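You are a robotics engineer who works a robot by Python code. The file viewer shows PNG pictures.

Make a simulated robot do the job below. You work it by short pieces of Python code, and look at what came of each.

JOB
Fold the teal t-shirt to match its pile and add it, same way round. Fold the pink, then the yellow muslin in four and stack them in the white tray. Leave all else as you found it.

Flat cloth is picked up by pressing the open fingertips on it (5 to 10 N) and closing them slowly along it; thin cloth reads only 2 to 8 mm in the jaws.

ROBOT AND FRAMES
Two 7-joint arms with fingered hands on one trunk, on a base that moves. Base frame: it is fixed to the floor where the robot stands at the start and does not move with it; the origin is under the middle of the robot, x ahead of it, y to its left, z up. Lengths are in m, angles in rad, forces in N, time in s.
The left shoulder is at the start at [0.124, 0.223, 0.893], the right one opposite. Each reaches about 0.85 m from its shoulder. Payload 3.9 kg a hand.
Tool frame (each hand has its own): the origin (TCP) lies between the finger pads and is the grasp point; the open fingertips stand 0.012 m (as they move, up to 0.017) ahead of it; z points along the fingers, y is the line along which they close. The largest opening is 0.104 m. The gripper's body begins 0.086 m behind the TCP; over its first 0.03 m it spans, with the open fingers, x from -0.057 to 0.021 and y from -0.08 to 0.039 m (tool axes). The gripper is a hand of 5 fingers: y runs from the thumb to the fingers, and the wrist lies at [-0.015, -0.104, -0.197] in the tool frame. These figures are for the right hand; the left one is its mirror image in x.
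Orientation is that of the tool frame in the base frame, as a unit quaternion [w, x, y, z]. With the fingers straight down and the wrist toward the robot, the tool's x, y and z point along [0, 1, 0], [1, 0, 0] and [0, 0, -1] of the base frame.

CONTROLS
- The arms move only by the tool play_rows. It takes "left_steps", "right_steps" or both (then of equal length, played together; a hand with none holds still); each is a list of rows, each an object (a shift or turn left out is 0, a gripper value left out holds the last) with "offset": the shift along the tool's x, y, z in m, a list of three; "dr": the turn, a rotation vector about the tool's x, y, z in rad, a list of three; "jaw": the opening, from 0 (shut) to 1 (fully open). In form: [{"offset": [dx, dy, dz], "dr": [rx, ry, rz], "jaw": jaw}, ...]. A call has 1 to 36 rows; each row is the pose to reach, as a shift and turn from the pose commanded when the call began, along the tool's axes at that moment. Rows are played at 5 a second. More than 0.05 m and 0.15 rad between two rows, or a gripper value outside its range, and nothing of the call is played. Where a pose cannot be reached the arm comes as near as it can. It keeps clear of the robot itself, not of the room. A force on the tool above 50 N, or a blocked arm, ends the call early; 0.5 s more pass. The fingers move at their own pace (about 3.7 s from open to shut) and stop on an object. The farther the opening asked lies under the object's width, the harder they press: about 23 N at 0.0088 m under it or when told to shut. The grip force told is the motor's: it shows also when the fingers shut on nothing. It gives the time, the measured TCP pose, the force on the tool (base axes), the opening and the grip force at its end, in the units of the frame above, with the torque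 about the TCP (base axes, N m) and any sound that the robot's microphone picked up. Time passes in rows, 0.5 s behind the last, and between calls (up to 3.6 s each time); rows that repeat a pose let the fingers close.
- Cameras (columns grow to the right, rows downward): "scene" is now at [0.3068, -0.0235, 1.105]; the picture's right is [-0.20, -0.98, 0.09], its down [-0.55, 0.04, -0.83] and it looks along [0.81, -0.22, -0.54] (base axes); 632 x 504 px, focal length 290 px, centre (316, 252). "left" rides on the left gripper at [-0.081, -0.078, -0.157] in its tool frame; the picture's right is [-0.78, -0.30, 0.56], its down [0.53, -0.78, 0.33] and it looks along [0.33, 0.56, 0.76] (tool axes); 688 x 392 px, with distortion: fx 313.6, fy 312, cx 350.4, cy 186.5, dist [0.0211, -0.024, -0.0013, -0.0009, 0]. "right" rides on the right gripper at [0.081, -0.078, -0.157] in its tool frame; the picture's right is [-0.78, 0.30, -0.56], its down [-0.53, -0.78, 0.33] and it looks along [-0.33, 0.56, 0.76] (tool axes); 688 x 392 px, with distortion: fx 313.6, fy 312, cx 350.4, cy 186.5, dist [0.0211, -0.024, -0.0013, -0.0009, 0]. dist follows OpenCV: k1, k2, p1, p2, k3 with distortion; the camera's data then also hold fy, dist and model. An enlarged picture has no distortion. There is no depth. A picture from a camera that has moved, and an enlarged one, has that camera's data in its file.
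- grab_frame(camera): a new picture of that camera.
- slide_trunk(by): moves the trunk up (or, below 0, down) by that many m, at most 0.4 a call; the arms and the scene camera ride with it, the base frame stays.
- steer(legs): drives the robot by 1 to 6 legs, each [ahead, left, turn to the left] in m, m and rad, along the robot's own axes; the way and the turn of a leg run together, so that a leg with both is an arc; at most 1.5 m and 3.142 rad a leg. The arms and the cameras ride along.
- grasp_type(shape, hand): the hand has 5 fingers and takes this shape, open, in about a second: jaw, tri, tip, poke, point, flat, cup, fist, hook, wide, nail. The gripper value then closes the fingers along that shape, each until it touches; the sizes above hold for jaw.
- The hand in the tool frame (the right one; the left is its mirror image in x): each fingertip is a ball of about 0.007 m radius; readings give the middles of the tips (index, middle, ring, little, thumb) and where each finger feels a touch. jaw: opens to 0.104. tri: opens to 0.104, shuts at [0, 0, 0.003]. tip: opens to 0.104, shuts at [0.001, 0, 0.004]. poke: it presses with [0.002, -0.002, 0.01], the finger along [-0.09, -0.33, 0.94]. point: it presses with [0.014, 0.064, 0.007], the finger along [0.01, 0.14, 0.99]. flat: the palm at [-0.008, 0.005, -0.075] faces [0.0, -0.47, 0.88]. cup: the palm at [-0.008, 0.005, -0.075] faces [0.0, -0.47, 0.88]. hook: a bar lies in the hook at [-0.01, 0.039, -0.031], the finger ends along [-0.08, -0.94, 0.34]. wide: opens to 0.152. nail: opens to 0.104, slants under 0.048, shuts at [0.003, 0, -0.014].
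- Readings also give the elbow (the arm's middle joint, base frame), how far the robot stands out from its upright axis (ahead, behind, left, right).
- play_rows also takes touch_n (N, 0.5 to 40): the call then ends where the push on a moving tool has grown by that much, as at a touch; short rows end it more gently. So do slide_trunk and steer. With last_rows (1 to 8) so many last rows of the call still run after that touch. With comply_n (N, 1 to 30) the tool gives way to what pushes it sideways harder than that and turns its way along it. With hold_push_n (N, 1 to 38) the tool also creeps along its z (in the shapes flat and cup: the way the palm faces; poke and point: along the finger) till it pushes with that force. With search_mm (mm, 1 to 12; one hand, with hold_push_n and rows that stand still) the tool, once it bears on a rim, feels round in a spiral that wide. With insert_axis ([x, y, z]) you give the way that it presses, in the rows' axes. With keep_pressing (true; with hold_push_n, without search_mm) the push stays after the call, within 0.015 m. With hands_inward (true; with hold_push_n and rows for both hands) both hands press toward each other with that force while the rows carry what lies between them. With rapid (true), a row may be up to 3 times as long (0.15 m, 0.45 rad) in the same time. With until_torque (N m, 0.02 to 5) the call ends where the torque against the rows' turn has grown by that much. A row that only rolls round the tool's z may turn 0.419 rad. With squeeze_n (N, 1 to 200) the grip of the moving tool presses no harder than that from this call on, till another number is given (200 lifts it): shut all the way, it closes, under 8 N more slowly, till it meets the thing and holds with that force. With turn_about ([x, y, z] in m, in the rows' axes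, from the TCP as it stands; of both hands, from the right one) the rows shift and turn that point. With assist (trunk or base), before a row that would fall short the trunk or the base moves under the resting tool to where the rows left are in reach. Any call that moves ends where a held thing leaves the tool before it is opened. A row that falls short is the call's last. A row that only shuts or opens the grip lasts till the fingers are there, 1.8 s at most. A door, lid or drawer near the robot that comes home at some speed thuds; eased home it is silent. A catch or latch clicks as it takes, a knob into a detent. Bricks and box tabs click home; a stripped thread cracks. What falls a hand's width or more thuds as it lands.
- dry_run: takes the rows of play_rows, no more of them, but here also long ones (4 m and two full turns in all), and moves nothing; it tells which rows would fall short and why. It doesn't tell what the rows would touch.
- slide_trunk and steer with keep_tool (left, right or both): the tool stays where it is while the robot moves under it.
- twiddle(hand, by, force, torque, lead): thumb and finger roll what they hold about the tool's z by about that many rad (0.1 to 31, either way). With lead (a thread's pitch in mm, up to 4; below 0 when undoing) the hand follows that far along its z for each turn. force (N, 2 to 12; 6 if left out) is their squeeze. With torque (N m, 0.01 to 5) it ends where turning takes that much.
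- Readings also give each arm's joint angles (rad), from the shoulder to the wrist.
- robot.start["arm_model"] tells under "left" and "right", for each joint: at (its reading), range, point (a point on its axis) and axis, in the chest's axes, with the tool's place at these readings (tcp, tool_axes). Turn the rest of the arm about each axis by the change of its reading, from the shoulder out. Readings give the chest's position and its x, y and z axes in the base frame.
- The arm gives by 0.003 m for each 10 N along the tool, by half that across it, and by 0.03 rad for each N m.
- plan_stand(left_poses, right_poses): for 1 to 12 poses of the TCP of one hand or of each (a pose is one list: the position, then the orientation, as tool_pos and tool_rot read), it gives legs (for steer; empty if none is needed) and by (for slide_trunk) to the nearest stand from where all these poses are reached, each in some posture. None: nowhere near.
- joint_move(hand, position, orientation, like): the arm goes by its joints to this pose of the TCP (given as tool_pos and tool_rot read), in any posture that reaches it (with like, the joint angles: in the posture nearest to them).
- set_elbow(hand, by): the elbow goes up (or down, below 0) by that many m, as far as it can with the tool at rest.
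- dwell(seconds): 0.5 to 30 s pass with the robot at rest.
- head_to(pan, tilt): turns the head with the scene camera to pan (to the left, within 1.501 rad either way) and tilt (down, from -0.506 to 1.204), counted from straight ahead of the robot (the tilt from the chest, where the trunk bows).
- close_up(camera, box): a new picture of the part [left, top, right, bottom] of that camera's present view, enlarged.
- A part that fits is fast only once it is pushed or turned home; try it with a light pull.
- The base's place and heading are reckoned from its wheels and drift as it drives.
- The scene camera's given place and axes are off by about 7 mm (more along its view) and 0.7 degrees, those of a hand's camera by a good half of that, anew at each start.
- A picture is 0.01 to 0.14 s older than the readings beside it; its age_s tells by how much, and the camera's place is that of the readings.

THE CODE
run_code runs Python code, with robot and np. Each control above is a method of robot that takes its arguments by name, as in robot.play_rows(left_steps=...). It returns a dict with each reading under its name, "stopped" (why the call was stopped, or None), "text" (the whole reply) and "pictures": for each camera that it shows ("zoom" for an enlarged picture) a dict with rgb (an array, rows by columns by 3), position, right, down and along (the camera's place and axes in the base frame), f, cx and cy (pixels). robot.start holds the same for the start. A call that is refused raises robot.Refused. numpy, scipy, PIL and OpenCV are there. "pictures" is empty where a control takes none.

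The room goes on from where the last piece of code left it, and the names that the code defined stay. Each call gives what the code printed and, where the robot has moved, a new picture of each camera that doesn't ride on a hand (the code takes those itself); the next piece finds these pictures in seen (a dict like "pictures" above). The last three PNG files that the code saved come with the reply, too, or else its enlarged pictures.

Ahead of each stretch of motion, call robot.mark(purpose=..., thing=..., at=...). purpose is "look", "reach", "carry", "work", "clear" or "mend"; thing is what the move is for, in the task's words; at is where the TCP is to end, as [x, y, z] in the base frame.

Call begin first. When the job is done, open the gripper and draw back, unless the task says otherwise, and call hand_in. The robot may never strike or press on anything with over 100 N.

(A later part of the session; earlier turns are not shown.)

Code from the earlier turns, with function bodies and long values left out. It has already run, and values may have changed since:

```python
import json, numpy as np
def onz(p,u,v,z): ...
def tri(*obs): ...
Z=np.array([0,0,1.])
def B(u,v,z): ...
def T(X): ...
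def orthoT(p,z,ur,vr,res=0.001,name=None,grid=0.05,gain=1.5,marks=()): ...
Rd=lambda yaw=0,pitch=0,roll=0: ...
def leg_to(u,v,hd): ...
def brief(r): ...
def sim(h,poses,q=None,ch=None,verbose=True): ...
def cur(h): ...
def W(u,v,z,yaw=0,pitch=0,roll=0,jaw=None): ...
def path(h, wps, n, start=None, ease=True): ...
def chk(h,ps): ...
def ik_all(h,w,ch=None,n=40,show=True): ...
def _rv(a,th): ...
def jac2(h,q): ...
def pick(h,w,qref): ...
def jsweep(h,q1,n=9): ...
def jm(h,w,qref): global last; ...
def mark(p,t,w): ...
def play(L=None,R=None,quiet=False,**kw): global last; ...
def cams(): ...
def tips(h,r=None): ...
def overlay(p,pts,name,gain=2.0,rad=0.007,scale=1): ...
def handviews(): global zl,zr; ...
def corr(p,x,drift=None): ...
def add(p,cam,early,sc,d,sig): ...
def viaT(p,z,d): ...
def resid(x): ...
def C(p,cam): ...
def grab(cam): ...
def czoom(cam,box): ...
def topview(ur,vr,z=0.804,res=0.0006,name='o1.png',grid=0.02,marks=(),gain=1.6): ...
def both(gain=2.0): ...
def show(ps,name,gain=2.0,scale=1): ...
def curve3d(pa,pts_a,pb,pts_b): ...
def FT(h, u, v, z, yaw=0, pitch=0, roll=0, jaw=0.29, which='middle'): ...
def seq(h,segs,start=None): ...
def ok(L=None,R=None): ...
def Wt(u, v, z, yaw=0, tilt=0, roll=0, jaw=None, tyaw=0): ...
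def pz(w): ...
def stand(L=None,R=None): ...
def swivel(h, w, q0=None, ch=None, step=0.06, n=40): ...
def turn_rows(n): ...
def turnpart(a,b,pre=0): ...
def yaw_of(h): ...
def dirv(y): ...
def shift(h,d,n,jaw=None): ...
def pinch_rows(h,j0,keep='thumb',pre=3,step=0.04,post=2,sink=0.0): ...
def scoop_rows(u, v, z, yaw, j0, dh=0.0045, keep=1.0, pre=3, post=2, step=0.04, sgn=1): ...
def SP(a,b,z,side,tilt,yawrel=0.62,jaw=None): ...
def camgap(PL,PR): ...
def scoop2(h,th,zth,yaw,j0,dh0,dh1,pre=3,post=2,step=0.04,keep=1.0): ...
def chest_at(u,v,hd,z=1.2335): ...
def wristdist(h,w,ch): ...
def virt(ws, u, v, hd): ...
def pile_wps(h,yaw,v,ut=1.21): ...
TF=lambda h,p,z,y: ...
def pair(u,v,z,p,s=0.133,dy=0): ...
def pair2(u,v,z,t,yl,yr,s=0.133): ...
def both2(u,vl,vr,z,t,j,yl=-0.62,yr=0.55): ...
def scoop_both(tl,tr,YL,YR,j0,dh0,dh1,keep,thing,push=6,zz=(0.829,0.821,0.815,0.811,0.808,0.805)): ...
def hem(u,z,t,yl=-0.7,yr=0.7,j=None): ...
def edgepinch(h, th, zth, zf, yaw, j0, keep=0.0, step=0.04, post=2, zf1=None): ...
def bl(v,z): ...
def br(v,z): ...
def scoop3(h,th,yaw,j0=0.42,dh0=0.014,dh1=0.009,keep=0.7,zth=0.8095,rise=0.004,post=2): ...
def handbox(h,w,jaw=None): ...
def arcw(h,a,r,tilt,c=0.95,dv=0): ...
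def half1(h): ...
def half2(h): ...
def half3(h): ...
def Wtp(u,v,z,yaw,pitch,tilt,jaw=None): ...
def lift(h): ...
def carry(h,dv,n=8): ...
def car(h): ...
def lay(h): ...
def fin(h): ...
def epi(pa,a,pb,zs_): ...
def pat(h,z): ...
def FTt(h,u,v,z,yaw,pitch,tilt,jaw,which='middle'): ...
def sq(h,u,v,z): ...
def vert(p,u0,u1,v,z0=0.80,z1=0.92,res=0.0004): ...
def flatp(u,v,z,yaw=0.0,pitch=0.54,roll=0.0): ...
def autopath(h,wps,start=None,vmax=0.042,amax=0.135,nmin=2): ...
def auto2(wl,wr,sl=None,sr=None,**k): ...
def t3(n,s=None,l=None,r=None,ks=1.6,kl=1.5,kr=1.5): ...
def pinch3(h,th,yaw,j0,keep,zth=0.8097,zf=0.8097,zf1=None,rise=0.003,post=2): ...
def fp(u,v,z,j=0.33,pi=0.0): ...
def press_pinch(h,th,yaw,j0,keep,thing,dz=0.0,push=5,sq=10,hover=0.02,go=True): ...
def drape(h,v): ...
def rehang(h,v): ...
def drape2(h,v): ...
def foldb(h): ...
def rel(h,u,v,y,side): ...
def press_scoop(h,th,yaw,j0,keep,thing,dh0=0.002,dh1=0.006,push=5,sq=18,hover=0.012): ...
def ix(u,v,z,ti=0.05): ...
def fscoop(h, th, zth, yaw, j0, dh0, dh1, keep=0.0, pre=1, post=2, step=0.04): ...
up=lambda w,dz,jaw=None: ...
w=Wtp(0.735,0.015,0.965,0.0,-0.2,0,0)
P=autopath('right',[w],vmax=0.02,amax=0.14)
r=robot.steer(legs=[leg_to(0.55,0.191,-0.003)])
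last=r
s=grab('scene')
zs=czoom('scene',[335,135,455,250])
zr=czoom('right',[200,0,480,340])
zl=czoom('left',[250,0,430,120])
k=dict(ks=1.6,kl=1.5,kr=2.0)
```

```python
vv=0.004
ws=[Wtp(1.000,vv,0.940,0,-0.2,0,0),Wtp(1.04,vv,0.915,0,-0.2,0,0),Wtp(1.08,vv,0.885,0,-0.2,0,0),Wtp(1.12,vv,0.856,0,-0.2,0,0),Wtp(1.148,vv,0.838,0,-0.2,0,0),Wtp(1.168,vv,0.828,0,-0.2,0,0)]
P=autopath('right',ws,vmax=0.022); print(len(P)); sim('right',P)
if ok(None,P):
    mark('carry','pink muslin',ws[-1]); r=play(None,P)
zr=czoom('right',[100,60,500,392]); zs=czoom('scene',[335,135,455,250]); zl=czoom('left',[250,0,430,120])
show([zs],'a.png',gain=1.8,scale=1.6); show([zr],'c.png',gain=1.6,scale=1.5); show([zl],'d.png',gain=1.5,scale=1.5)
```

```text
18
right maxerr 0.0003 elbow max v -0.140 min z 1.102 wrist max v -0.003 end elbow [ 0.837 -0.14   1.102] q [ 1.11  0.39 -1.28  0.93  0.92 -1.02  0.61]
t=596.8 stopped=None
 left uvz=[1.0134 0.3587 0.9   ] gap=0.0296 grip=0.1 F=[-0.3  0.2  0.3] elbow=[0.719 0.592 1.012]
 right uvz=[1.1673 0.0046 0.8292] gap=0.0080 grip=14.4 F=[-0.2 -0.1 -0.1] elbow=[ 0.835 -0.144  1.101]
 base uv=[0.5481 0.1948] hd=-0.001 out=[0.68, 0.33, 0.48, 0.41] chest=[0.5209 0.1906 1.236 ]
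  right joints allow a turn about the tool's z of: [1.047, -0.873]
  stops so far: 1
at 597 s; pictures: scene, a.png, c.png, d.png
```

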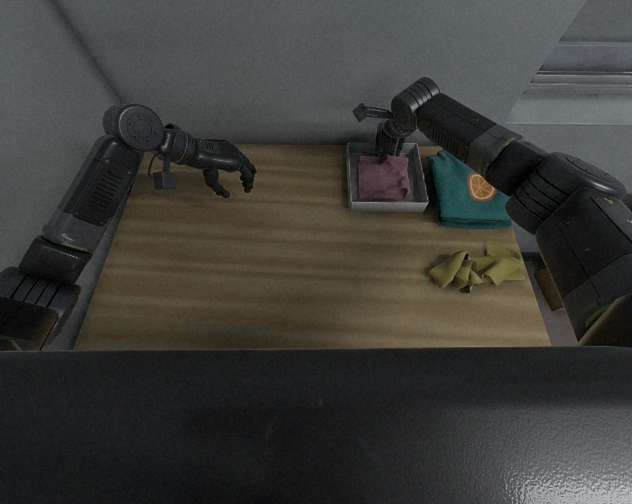

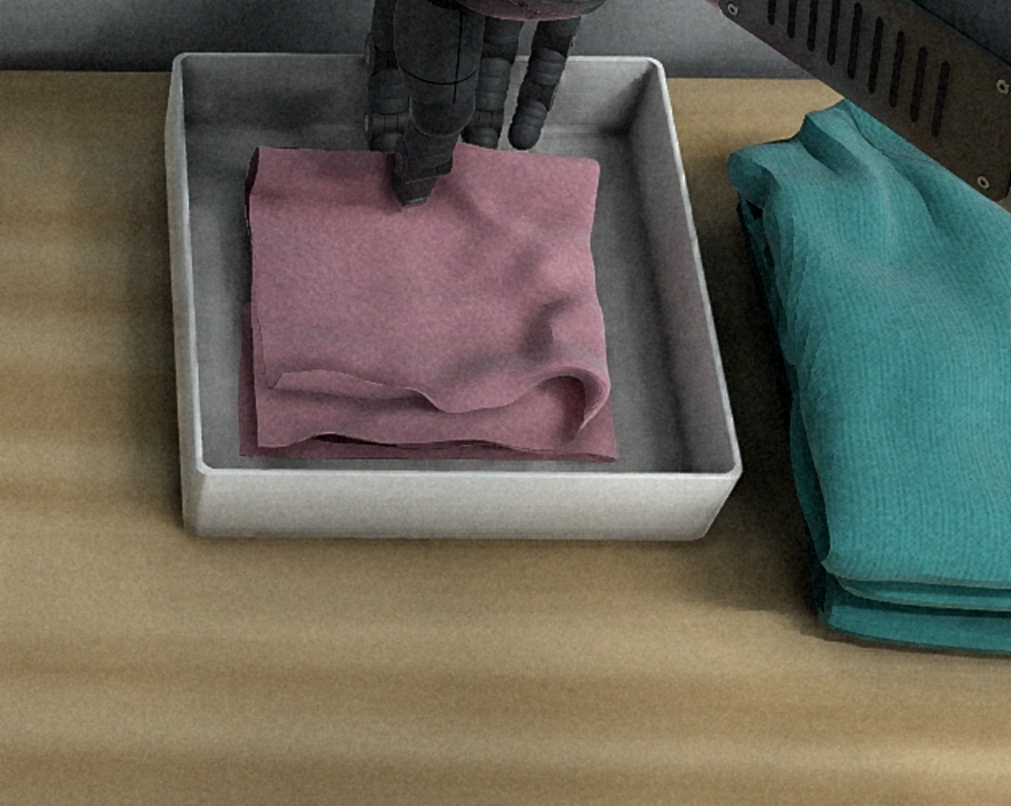

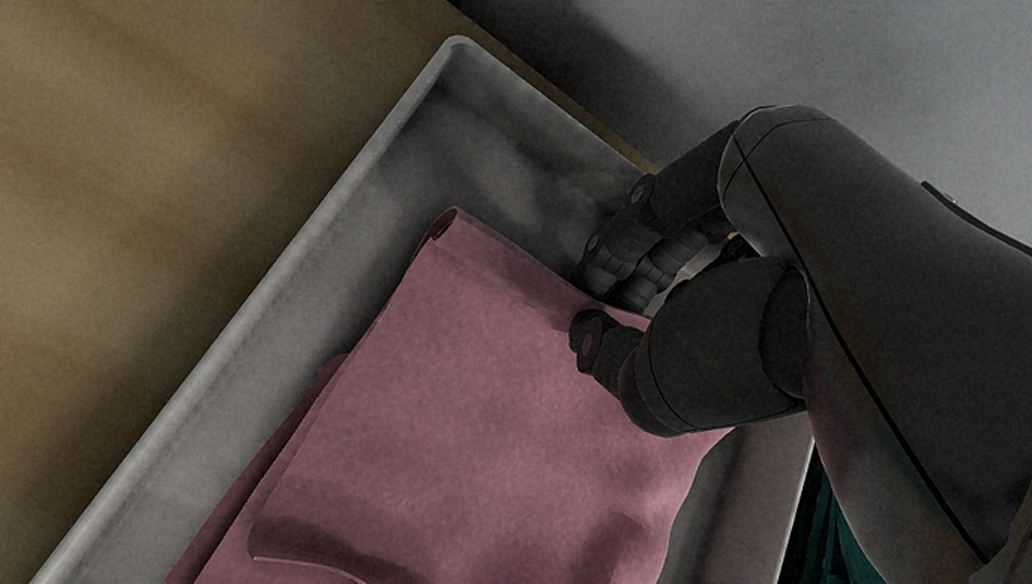

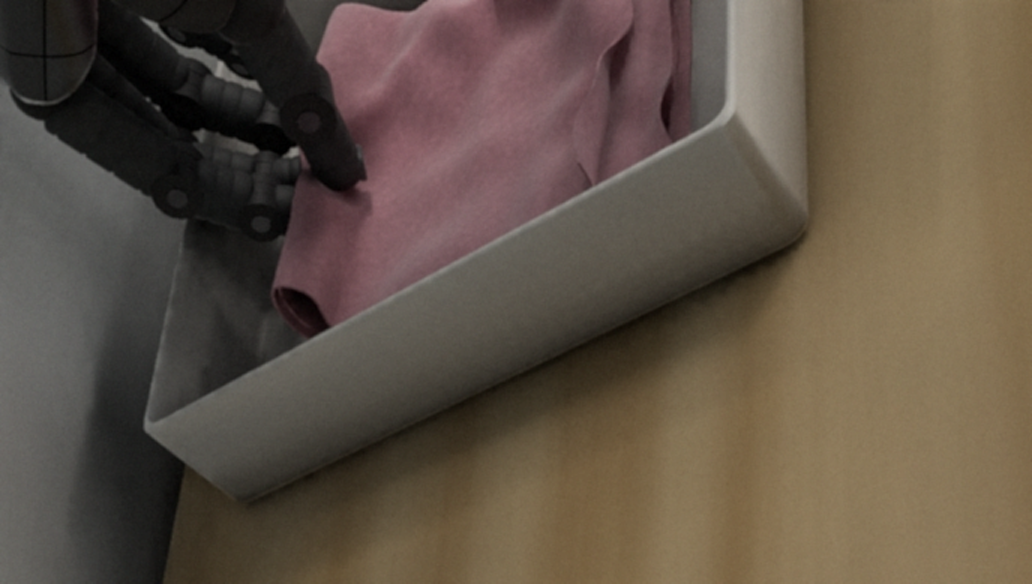

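```python
k=dict(ks=1.6,kl=1.5,kr=1.5)
t3('far left rim',s=(180,57),l=(148,425),r=(457,41),**k)
t3('near left rim',s=(203,468),l=(731,115),**k)
t3('PIP',l=(175,198),r=(643,190),**k); t3('DIP',l=(260,222),r=(595,246),**k)
t3('fold left',s=(258,148),l=(275,290),r=(456,208),**k)
print(T(tips('right')))
for n,p,z in (('2nd corner',(259,447),0.813),('4th corner',(241,455),0.808),('near right',(617,460),0.808),('top corner',(268,388),0.816),('fold right',(598,160),0.825)): print(n,T(onz(zs,p[0]/1.6,p[1]/1.6,z)))
print(last['text'][-900:])
```

```text
far left rim [1.2177 0.0929 0.8396] [0.0005, 0.0022, 0.0018]
near left rim [1.0248 0.0964 0.8379] [0.0, 0.0]
PIP [1.2048 0.0216 0.8548] [0.0018, 0.0018]
DIP [1.1886 0.0209 0.8343] [0.0029, 0.0029]
fold left [1.1708 0.0664 0.8397] [0.0006, 0.0013, 0.0008]
[[ 1.1774  0.0115  0.8231]
 [ 1.1785 -0.0067  0.8241]
 [ 1.1725 -0.0228  0.8269]
 [ 1.1778 -0.0381  0.8389]
 [ 1.1632  0.0046  0.8284]]
2nd corner [1.0518 0.0714 0.813 ]
4th corner [1.052  0.0773 0.808 ]
near right [ 1.0484 -0.0602  0.808 ]
top corner [1.0761 0.0666 0.816 ]
fold right [ 1.1769 -0.0676  0.825 ]
 -1.349, -0.693]
left_elbow: [0.841, 0.4, 1.012]
right_tool_pos: [1.1335, -0.2787, 0.8292]
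right_tool_rot: [-0.078, 0.785, 0.611, -0.06]
right_ft_force: [-0.2, -0.1, -0.1]
right_ft_torque: [-0.01, -0.04, 0.0]
right_finger_gap: 0.008
right_grasp_force: 14.4
right_shape: jaw
right_fingertips: [[0.007, 0.0111, 0.004], [-0.0112, 0.0121, 0.0028], [-0.0273, 0.0057, 0.0012], [-0.0426, 0.0086, -0.0117], [0.0, -0.0038, 0.0016]]
right_joint angles: [1.105, 0.401, -1.264, 0.963, 0.895, -1.031, 0.62]
right_elbow: [0.775, -0.342, 1.101]
right joints allow a turn about the tool's z of: [1.047, -0.873]
trunk travel left (down, up): [-0.35, 0.041]
robot x, y, heading: [0.579, 0.056, -0.246]
stands out: [0.68, 0.33, 0.48, 0.41]
chest position: [0.5516, 0.0586, 1.236]
chest axes: [[0.9692, -0.2461, -0.0091], [0.2461, 0.9692, -0.0003], [0.0089, -0.0019, 1.0]]
head pan, tilt: [-0.002, 1.098]
stops so far: 1
at 597 s; pictures: none, as the robot has not moved
```

```python
S=[FTt('right',1.178,-0.0065,z,0,p,0,j) for z,p,j in ((0.8225,-0.2,0.12),(0.8225,-0.2,0.18),(0.823,-0.2,0.24),(0.826,-0.17,0.29))]
S+=[FTt('right',u,-0.0065,z,0,p,0,0.32) for u,z,p in ((1.182,0.833,-0.12),(1.184,0.845,-0.08),(1.183,0.862,-0.04),(1.175,0.883,0.0),(1.160,0.90,0.0))]
print(ok(None,S)); mark('clear','pink muslin',S[-1]); r=play(None,S)
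zr=czoom('right',[100,60,500,392]); zs=czoom('scene',[335,135,455,250]); zl=czoom('left',[250,0,430,120])
show([zs],'a.png',gain=1.8,scale=1.6); show([zr],'c.png',gain=1.6,scale=1.5); show([zl],'d.png',gain=1.5,scale=1.5)
```

```text
True
t=599.2 stopped=None
 left uvz=[1.0135 0.3586 0.9   ] gap=0.0296 grip=0.2 F=[-0.6  0.2  0.4] elbow=[0.719 0.592 1.012]
 right uvz=[1.1363 0.0033 0.9038] gap=0.0312 grip=0.0 F=[-0.1 -0.  -0.2] elbow=[ 0.805 -0.213  1.116]
 base uv=[0.5481 0.1948] hd=-0.001 out=[0.65, 0.33, 0.48, 0.48] chest=[0.5206 0.1905 1.2358]
  right joints allow a turn about the tool's z of: [1.92, -1.745]
  stops so far: 1
at 599 s; pictures: scene, a.png, c.png, d.png
```

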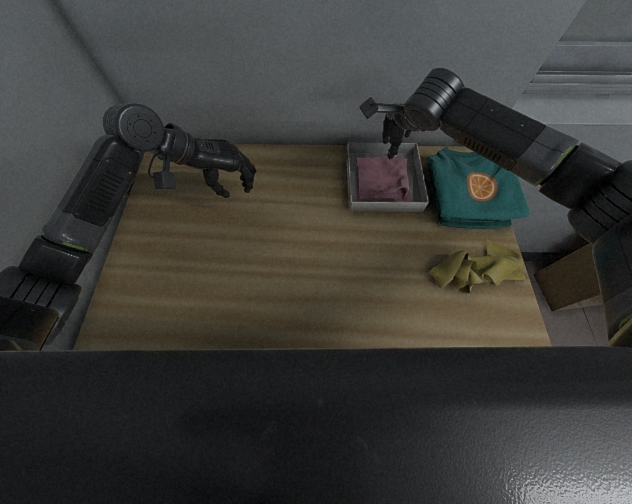

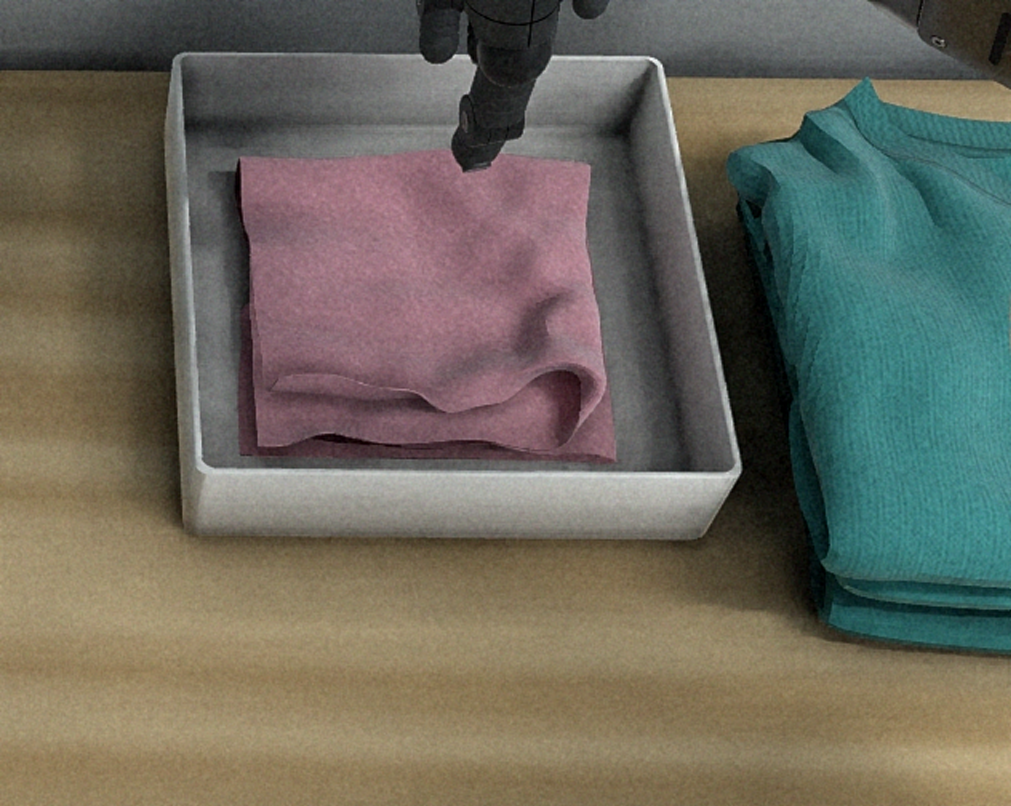

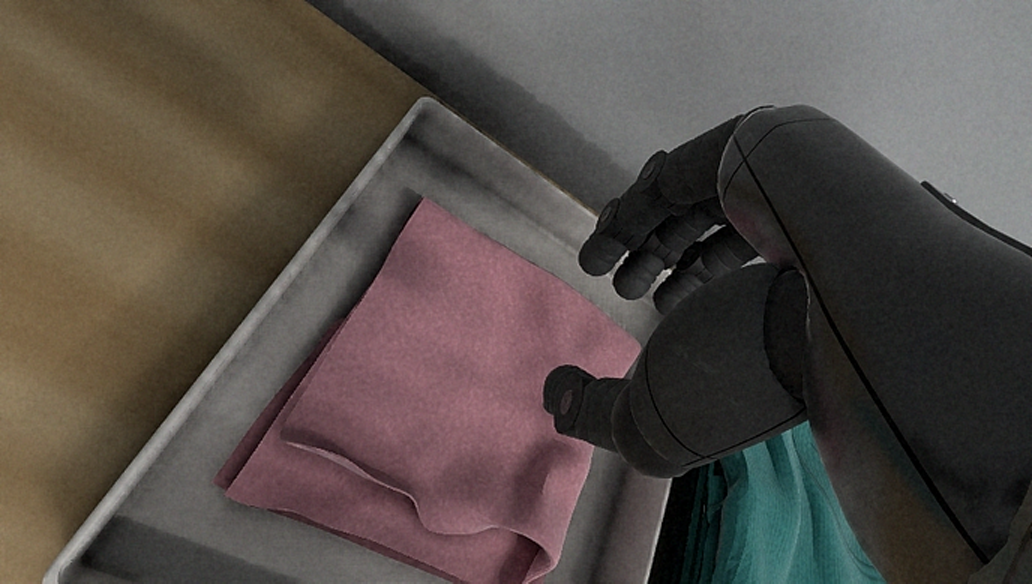

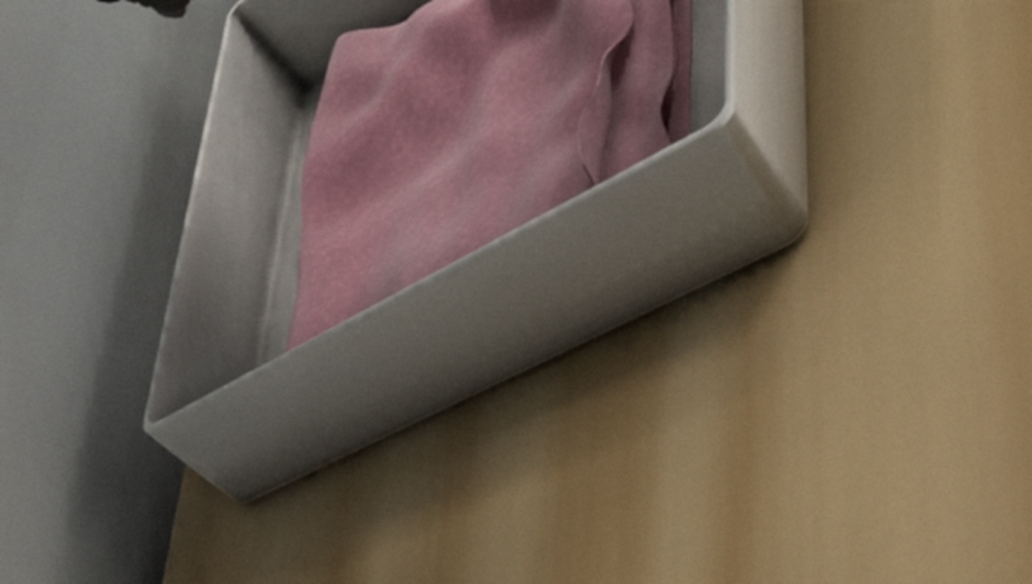

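```python
t3('arch',s=(565,368),r=(520,529),**k)
t3('top corner',s=(270,391),r=(281,440),**k)
t3('2nd corner',s=(259,447),r=(226,493),**k)
t3('4th corner',s=(241,455),r=(215,483),**k)
t3('fold left',s=(241,157),r=(424,197),**k)
zs=czoom('scene',[420,225,540,305]); show([zs],'a.png',gain=2.0,scale=2.0)
orthoT(zs,0.81,(0.76,0.98),(-0.32,-0.03),res=0.0003,grid=0.02,name='o1.png',gain=2.0)
```

```text
arch [ 1.0743 -0.037   0.8263] [0.003, 0.003]
top corner [1.0709 0.0659 0.8202] [0.0009, 0.0009]
2nd corner [1.0506 0.0711 0.8141] [0.0005, 0.0005]
4th corner [1.0521 0.0761 0.8071] [0.001, 0.001]
fold left [1.1827 0.0691 0.8214] [0.0003, 0.0003]
at 599 s; pictures: a.png, o1.png
```

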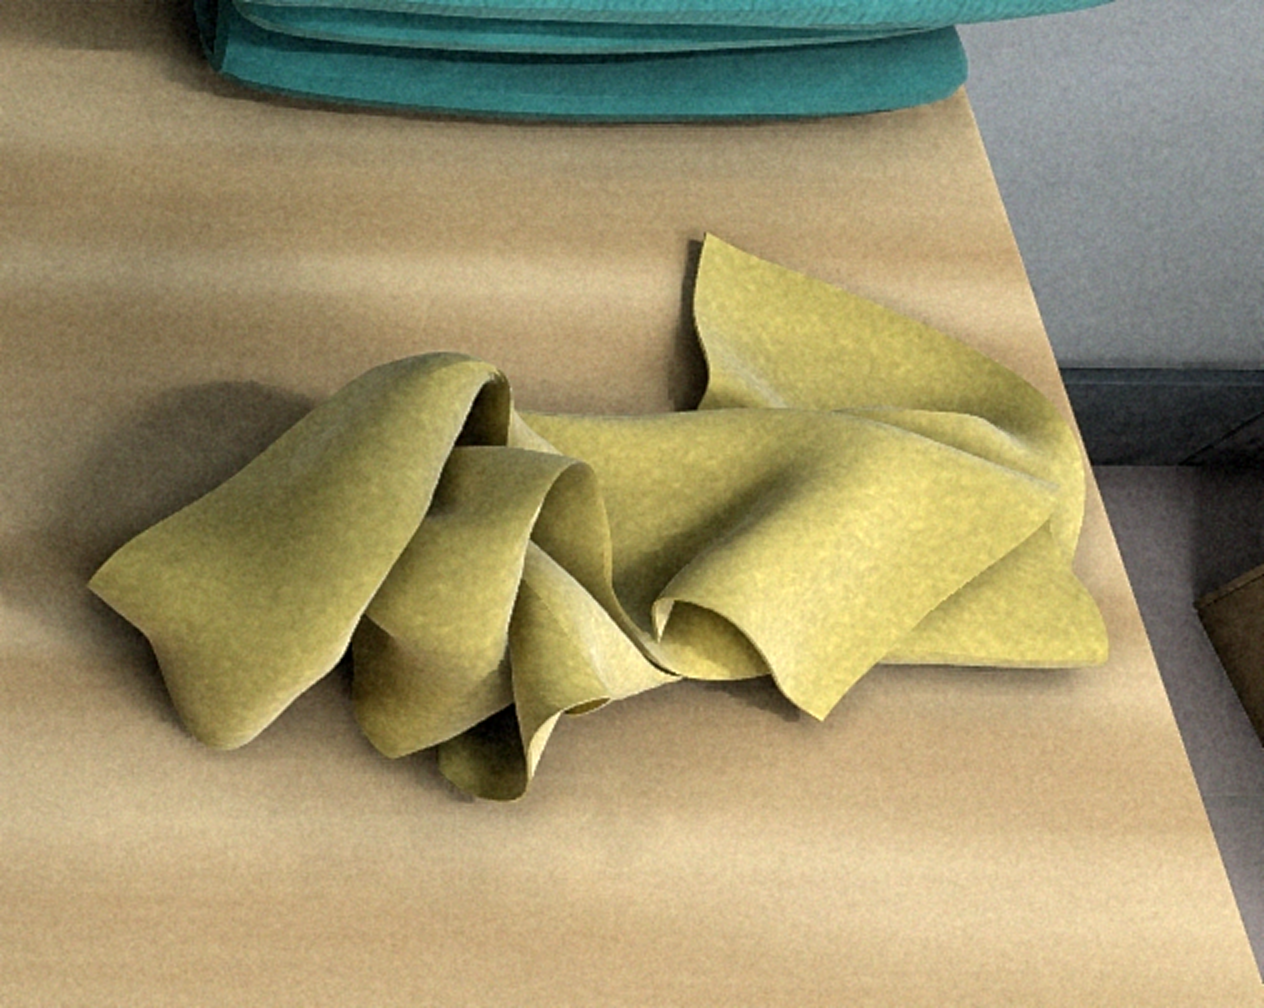

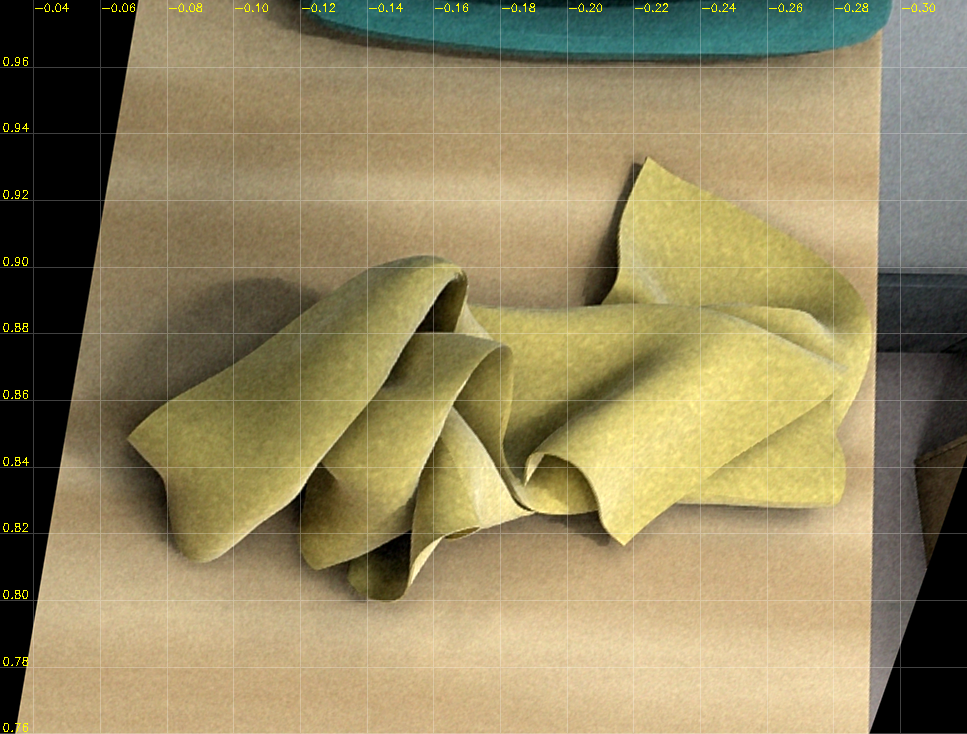

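```python
mark('reach','yellow muslin',W(0.93,0.003,0.904)); r=robot.steer(legs=[leg_to(0.345,0.191,-0.003)]); last=r; brief(r)
w=Wtp(0.815,-0.20,0.915,0.0,0.0,0,0.4)
P=autopath('right',[w]); print(len(P),ok(None,P)); o=sim('right',P)
zr=grab('right'); zl=grab('left'); both(1.6)
```

```text
t=601.4 stopped=None
 left uvz=[0.8133 0.3535 0.9   ] gap=0.0296 grip=0.0 F=[-0.4  0.3  0.4] elbow=[0.52  0.588 1.012]
 right uvz=[ 0.9351 -0.0023  0.9034] gap=0.0312 grip=0.1 F=[-0.1  0.1 -0.5] elbow=[ 0.603 -0.217  1.116]
 base uv=[0.3472 0.1867] hd=-0.008 out=[0.65, 0.33, 0.48, 0.48] chest=[0.3197 0.1868 1.2358]
  stops so far: 1
8 True
right maxerr 0.0000 elbow max v -0.228 min z 1.117 wrist max v -0.030 end elbow [ 0.445 -0.346  1.178] q [ 0.95  1.29 -1.22  1.83  0.93 -0.83  0.72]
at 601 s; pictures: scene, b.png
```

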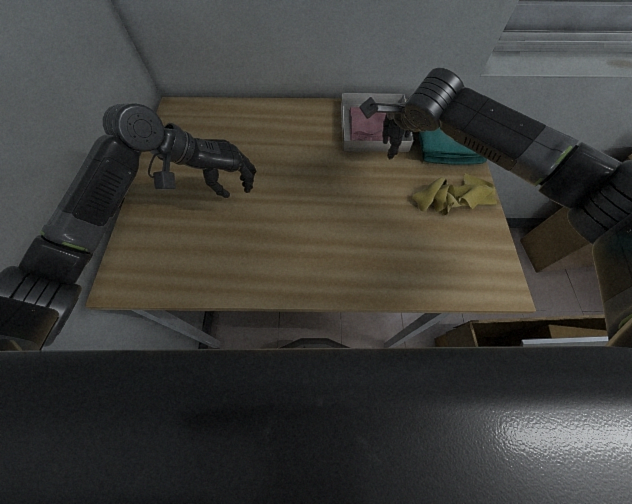

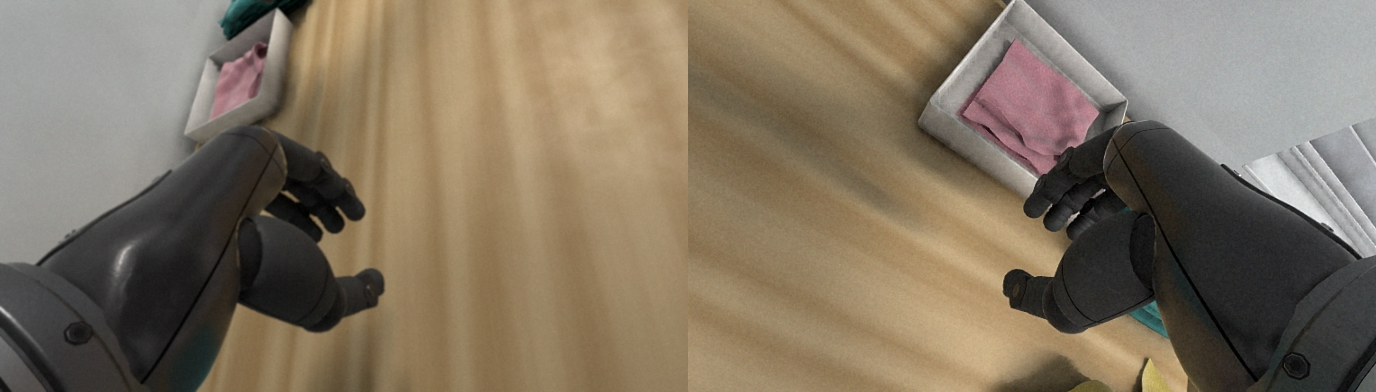

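```python
zs0=zs; zs=czoom('scene',[400,160,510,230]); show([zs],'a.png',gain=2.0,scale=2.0)
w=Wtp(0.815,-0.235,0.90,0.0,0.0,0,0.4)
P=autopath('right',[w]); mark('reach','yellow muslin',w); play(None,P)
zr=czoom('right',[130,60,480,392]); show([zr],'c.png',gain=1.6,scale=2.0)
```

```text
t=604.4 stopped=None
 left uvz=[0.8129 0.3525 0.9005] gap=0.0296 grip=0.1 F=[-0.2  0.1  0.5] elbow=[0.52  0.588 1.012]
 right uvz=[ 0.8151 -0.2356  0.9002] gap=0.0402 grip=0.0 F=[-0.1  0.2 -0.6] elbow=[ 0.437 -0.349  1.181]
 base uv=[0.3473 0.1867] hd=-0.008 out=[0.54, 0.34, 0.48, 0.6] chest=[0.319  0.1856 1.2356]
  right joints allow a turn about the tool's z of: [2.793, -2.967]
  stops so far: 1
at 604 s; pictures: scene, a.png, c.png
```

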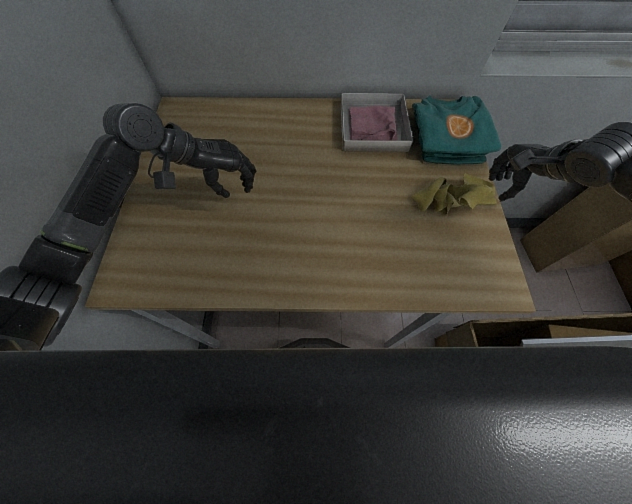

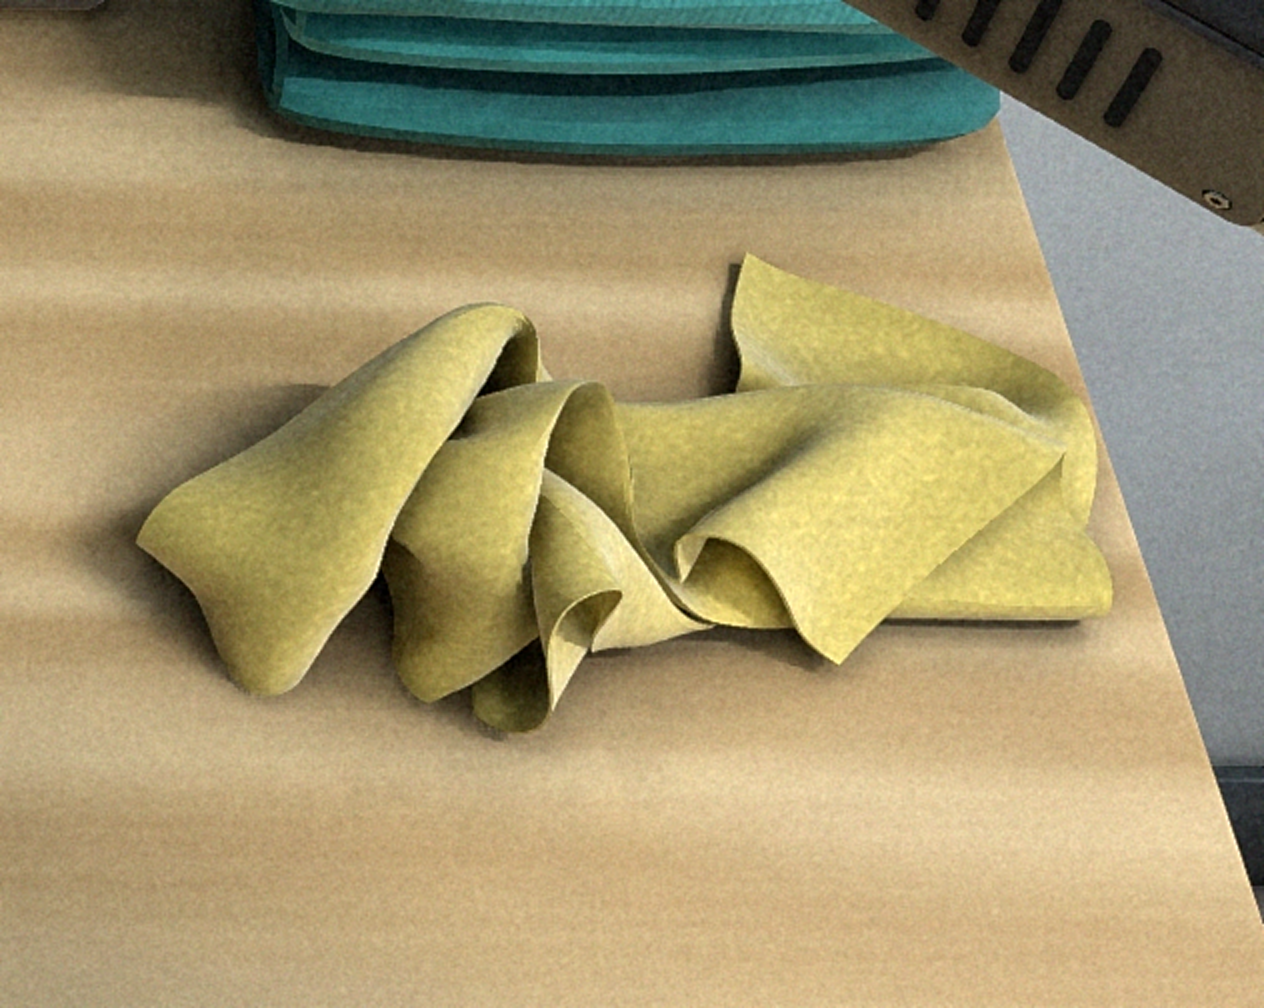

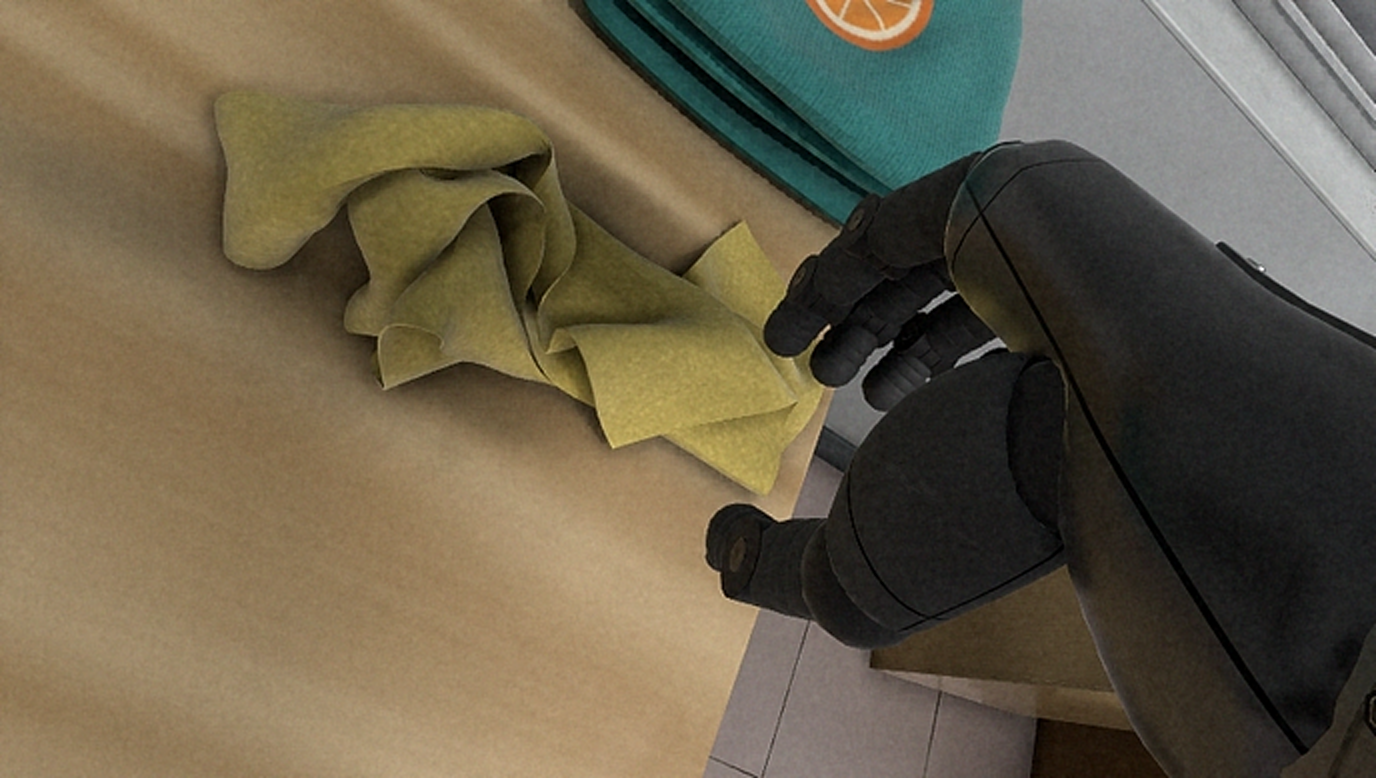

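```python
k=dict(ks=2.0,kr=2.0,kl=1.5)
t3('A',s=(746,253),r=(744,220),**k); t3('B',s=(838,664),r=(612,448),**k); t3('C',s=(553,710),r=(384,389),**k)
t3('B arch',s=(712,537),r=(572,328),**k); t3('B edge end',s=(1063,452),r=(796,404),**k); t3('arch2',s=(585,383),r=(510,193),**k); t3('arch3',s=(520,315),r=(548,150),**k); t3('C curl',s=(620,592),r=(440,340),**k)
z2=czoom('right',[190,110,320,260]); show([z2],'c.png',gain=2.0,scale=2.0)
z3=czoom('scene',[432,183,478,216]); show([z3],'a.png',gain=2.2,scale=1.6)
```

```text
A [ 0.9425 -0.2323  0.7984] [0.0005, 0.0005]
B [ 0.8193 -0.2207  0.806 ] [0.0014, 0.0014]
C [ 0.7995 -0.1486  0.8179] [0.0019, 0.0019]
B arch [ 0.8394 -0.1862  0.8278] [0.0004, 0.0004]
B edge end [ 0.8656 -0.2764  0.8198] [0.0018, 0.0018]
arch2 [ 0.8519 -0.1474  0.862 ] [0.0014, 0.0014]
arch3 [ 0.885  -0.1481  0.8433] [0.002, 0.002]
C curl [ 0.8111 -0.1539  0.8445] [0.0018, 0.0018]
at 604 s; pictures: c.png, a.png
```

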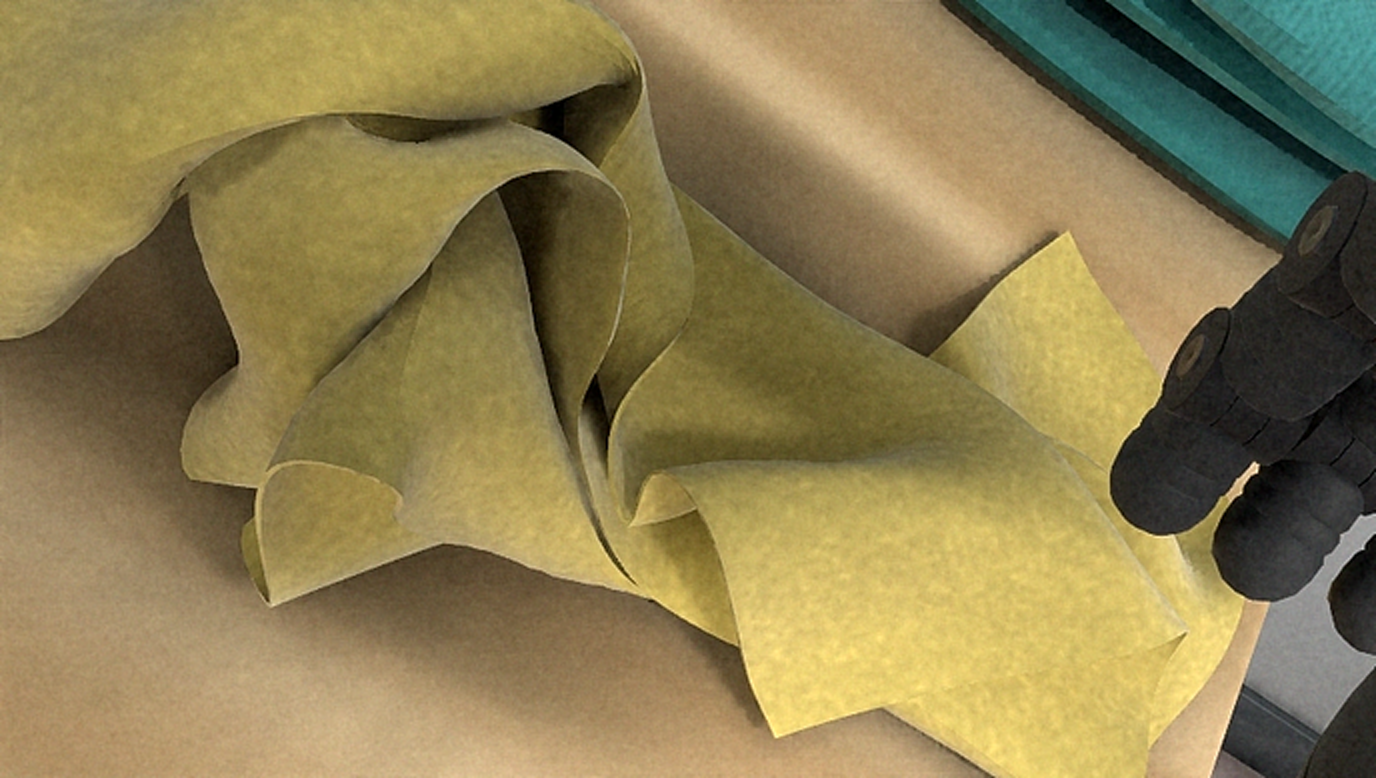

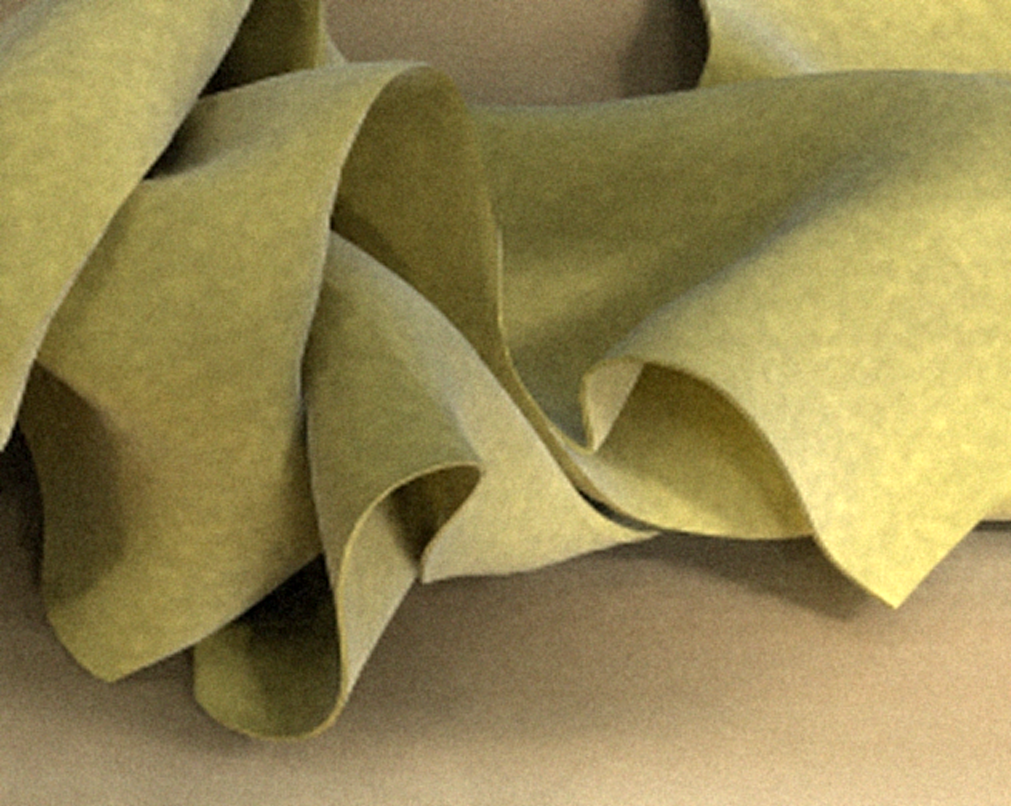

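```python
def curve3(p1,pts1,k1,p2,pts2,k2):
    pts2=np.array(pts2,float); d=np.r_[0,np.cumsum(np.linalg.norm(np.diff(pts2,axis=0),axis=1))]; s=np.linspace(0,d[-1],120); Q=np.c_[np.interp(s,d,pts2[:,0]),np.interp(s,d,pts2[:,1])]
    for a in pts1:
        res=[tri((p1,a[0]/k1,a[1]/k1),(p2,q[0]/k2,q[1]/k2)) for q in Q]; e=np.array([r_[1][0] for r_ in res]); i=e.argmin(); print(a,Q[i].round(),T(res[i][0]),e[i])
curve3(z3,[(895,607),(830,555),(800,490),(760,420),(700,378),(640,360),(595,370),(583,400),(590,450)],1.6,z2,[(778,737),(745,670),(728,590),(705,515),(680,480),(655,475),(640,495),(632,525)],2.0)
print('band edge')
curve3(z3,[(610,495),(660,528),(740,538),(805,538)],1.6,z2,[(610,480),(612,545),(645,595),(690,622),(738,645),(885,708)],2.0)
orthoT(z2,0.82,(0.78,0.90),(-0.29,-0.13),res=0.00018,grid=0.02,name='o1.png',gain=2.0)
orthoT(zs,0.82,(0.78,0.90),(-0.29,-0.13),res=0.00018,grid=0.02,name='o2.png',gain=2.0)
```

```text
(895, 607) [770. 721.] [ 0.8198 -0.2197  0.8066] 0.0
(830, 555) [744. 666.] [ 0.8239 -0.211   0.8112] 0.0
(800, 490) [734. 616.] [ 0.8268 -0.204   0.82  ] 0.0
(760, 420) [718. 558.] [ 0.8301 -0.1962  0.8288] 0.0001
(700, 378) [637. 505.] [ 0.8244 -0.1806  0.8448] 0.0
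(640, 360) [662. 476.] [ 0.8358 -0.1828  0.8318] 0.0005
(595, 370) [662. 476.] [ 0.8408 -0.1836  0.8222] 0.0013
(583, 400) [659. 476.] [ 0.842  -0.1844  0.8165] 0.0001
(590, 450) [701. 510.] [ 0.8489 -0.1954  0.7971] 0.0001
band edge
(610, 495) [612. 546.] [ 0.8279 -0.1836  0.8178] 0.0
(660, 528) [639. 587.] [ 0.8258 -0.1905  0.8142] 0.0
(740, 538) [690. 622.] [ 0.8251 -0.1999  0.8131] 0.0001
(805, 538) [740. 646.] [ 0.8267 -0.209   0.8107] 0.0
at 604 s; pictures: o1.png, o2.png
```

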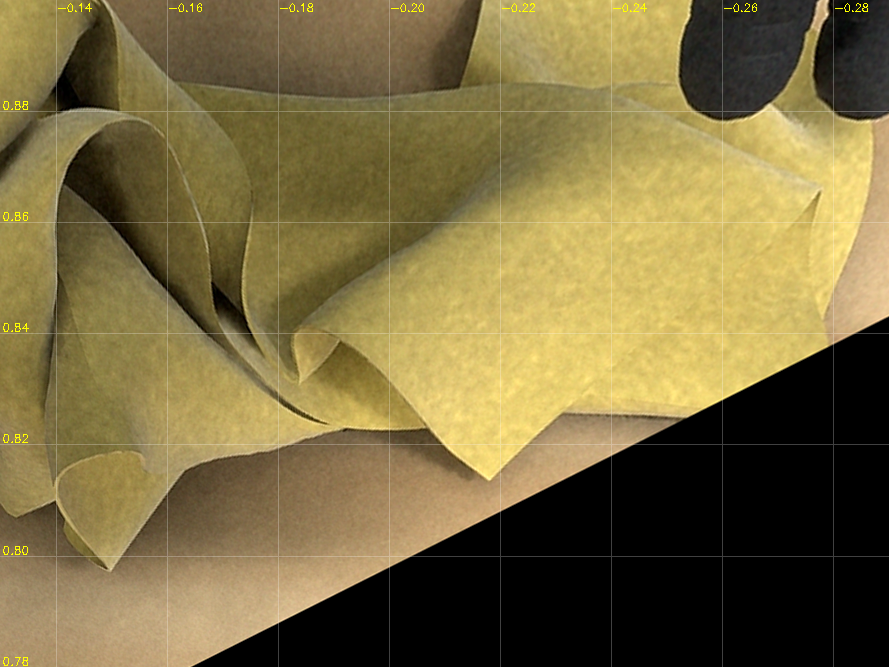

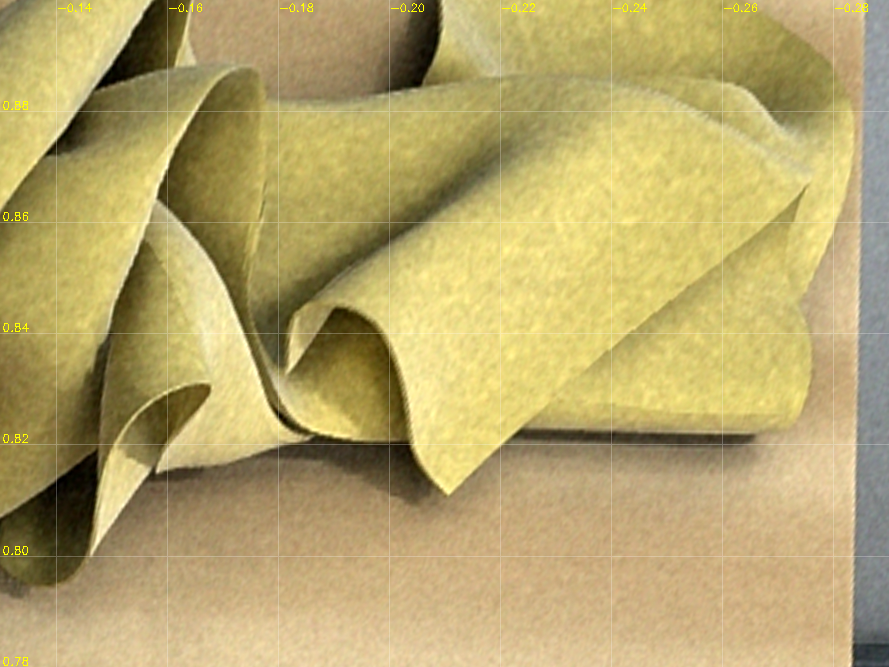

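```python
yaw=-0.85; th=np.array([0.822,-0.188]); j0=0.42
S=scoop2('right',th,0.8232,yaw,j0,0.013,0.008,pre=1,post=2,keep=0.45)
w0=S[0]; back=np.r_[B(*(-0.008*dirv(yaw)),0)-B(0,0,0)]
P=autopath('right',[(w0[0]+back+Z*0.035,w0[1],j0),(w0[0]+back*0.5+Z*0.008,w0[1],j0),w0],vmax=0.03)
print(len(P),ok(None,P+S)); o=sim('right',P+S)
mark('reach','yellow muslin',w0); play(None,P); print(T(tips('right')))
zr=czoom('right',[230,150,450,350]); show([zr],'c.png',gain=2.0,scale=1.7)
zs=czoom('scene',[420,170,500,225]); show([zs],'a.png',gain=2.2,scale=1.6)
```

```text
12 True
right maxerr 0.0003 elbow max v -0.279 min z 1.073 wrist max v -0.092 end elbow [ 0.505 -0.279  1.073] q [ 0.73  0.88 -1.28  1.66 -0.07 -1.47  1.89]
t=607.8 stopped=None
 left uvz=[0.8133 0.353  0.9003] gap=0.0296 grip=0.1 F=[-0.4  0.2  0.4] elbow=[0.52  0.588 1.012]
 right uvz=[ 0.8417 -0.2095  0.8336] gap=0.0420 grip=0.1 F=[ 0.  -0.2 -0.3] elbow=[ 0.503 -0.29   1.087]
 base uv=[0.3473 0.1867] hd=-0.008 out=[0.54, 0.33, 0.48, 0.55] chest=[0.3194 0.1862 1.2355]
  right joints allow a turn about the tool's z of: [1.92, -1.222]
  stops so far: 1
[[ 0.8656 -0.2278  0.8362]
 [ 0.8525 -0.2382  0.8359]
 [ 0.8396 -0.248   0.8391]
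 [ 0.8285 -0.2588  0.8524]
 [ 0.8237 -0.189   0.8244]]
at 608 s; pictures: scene, c.png, a.png
```

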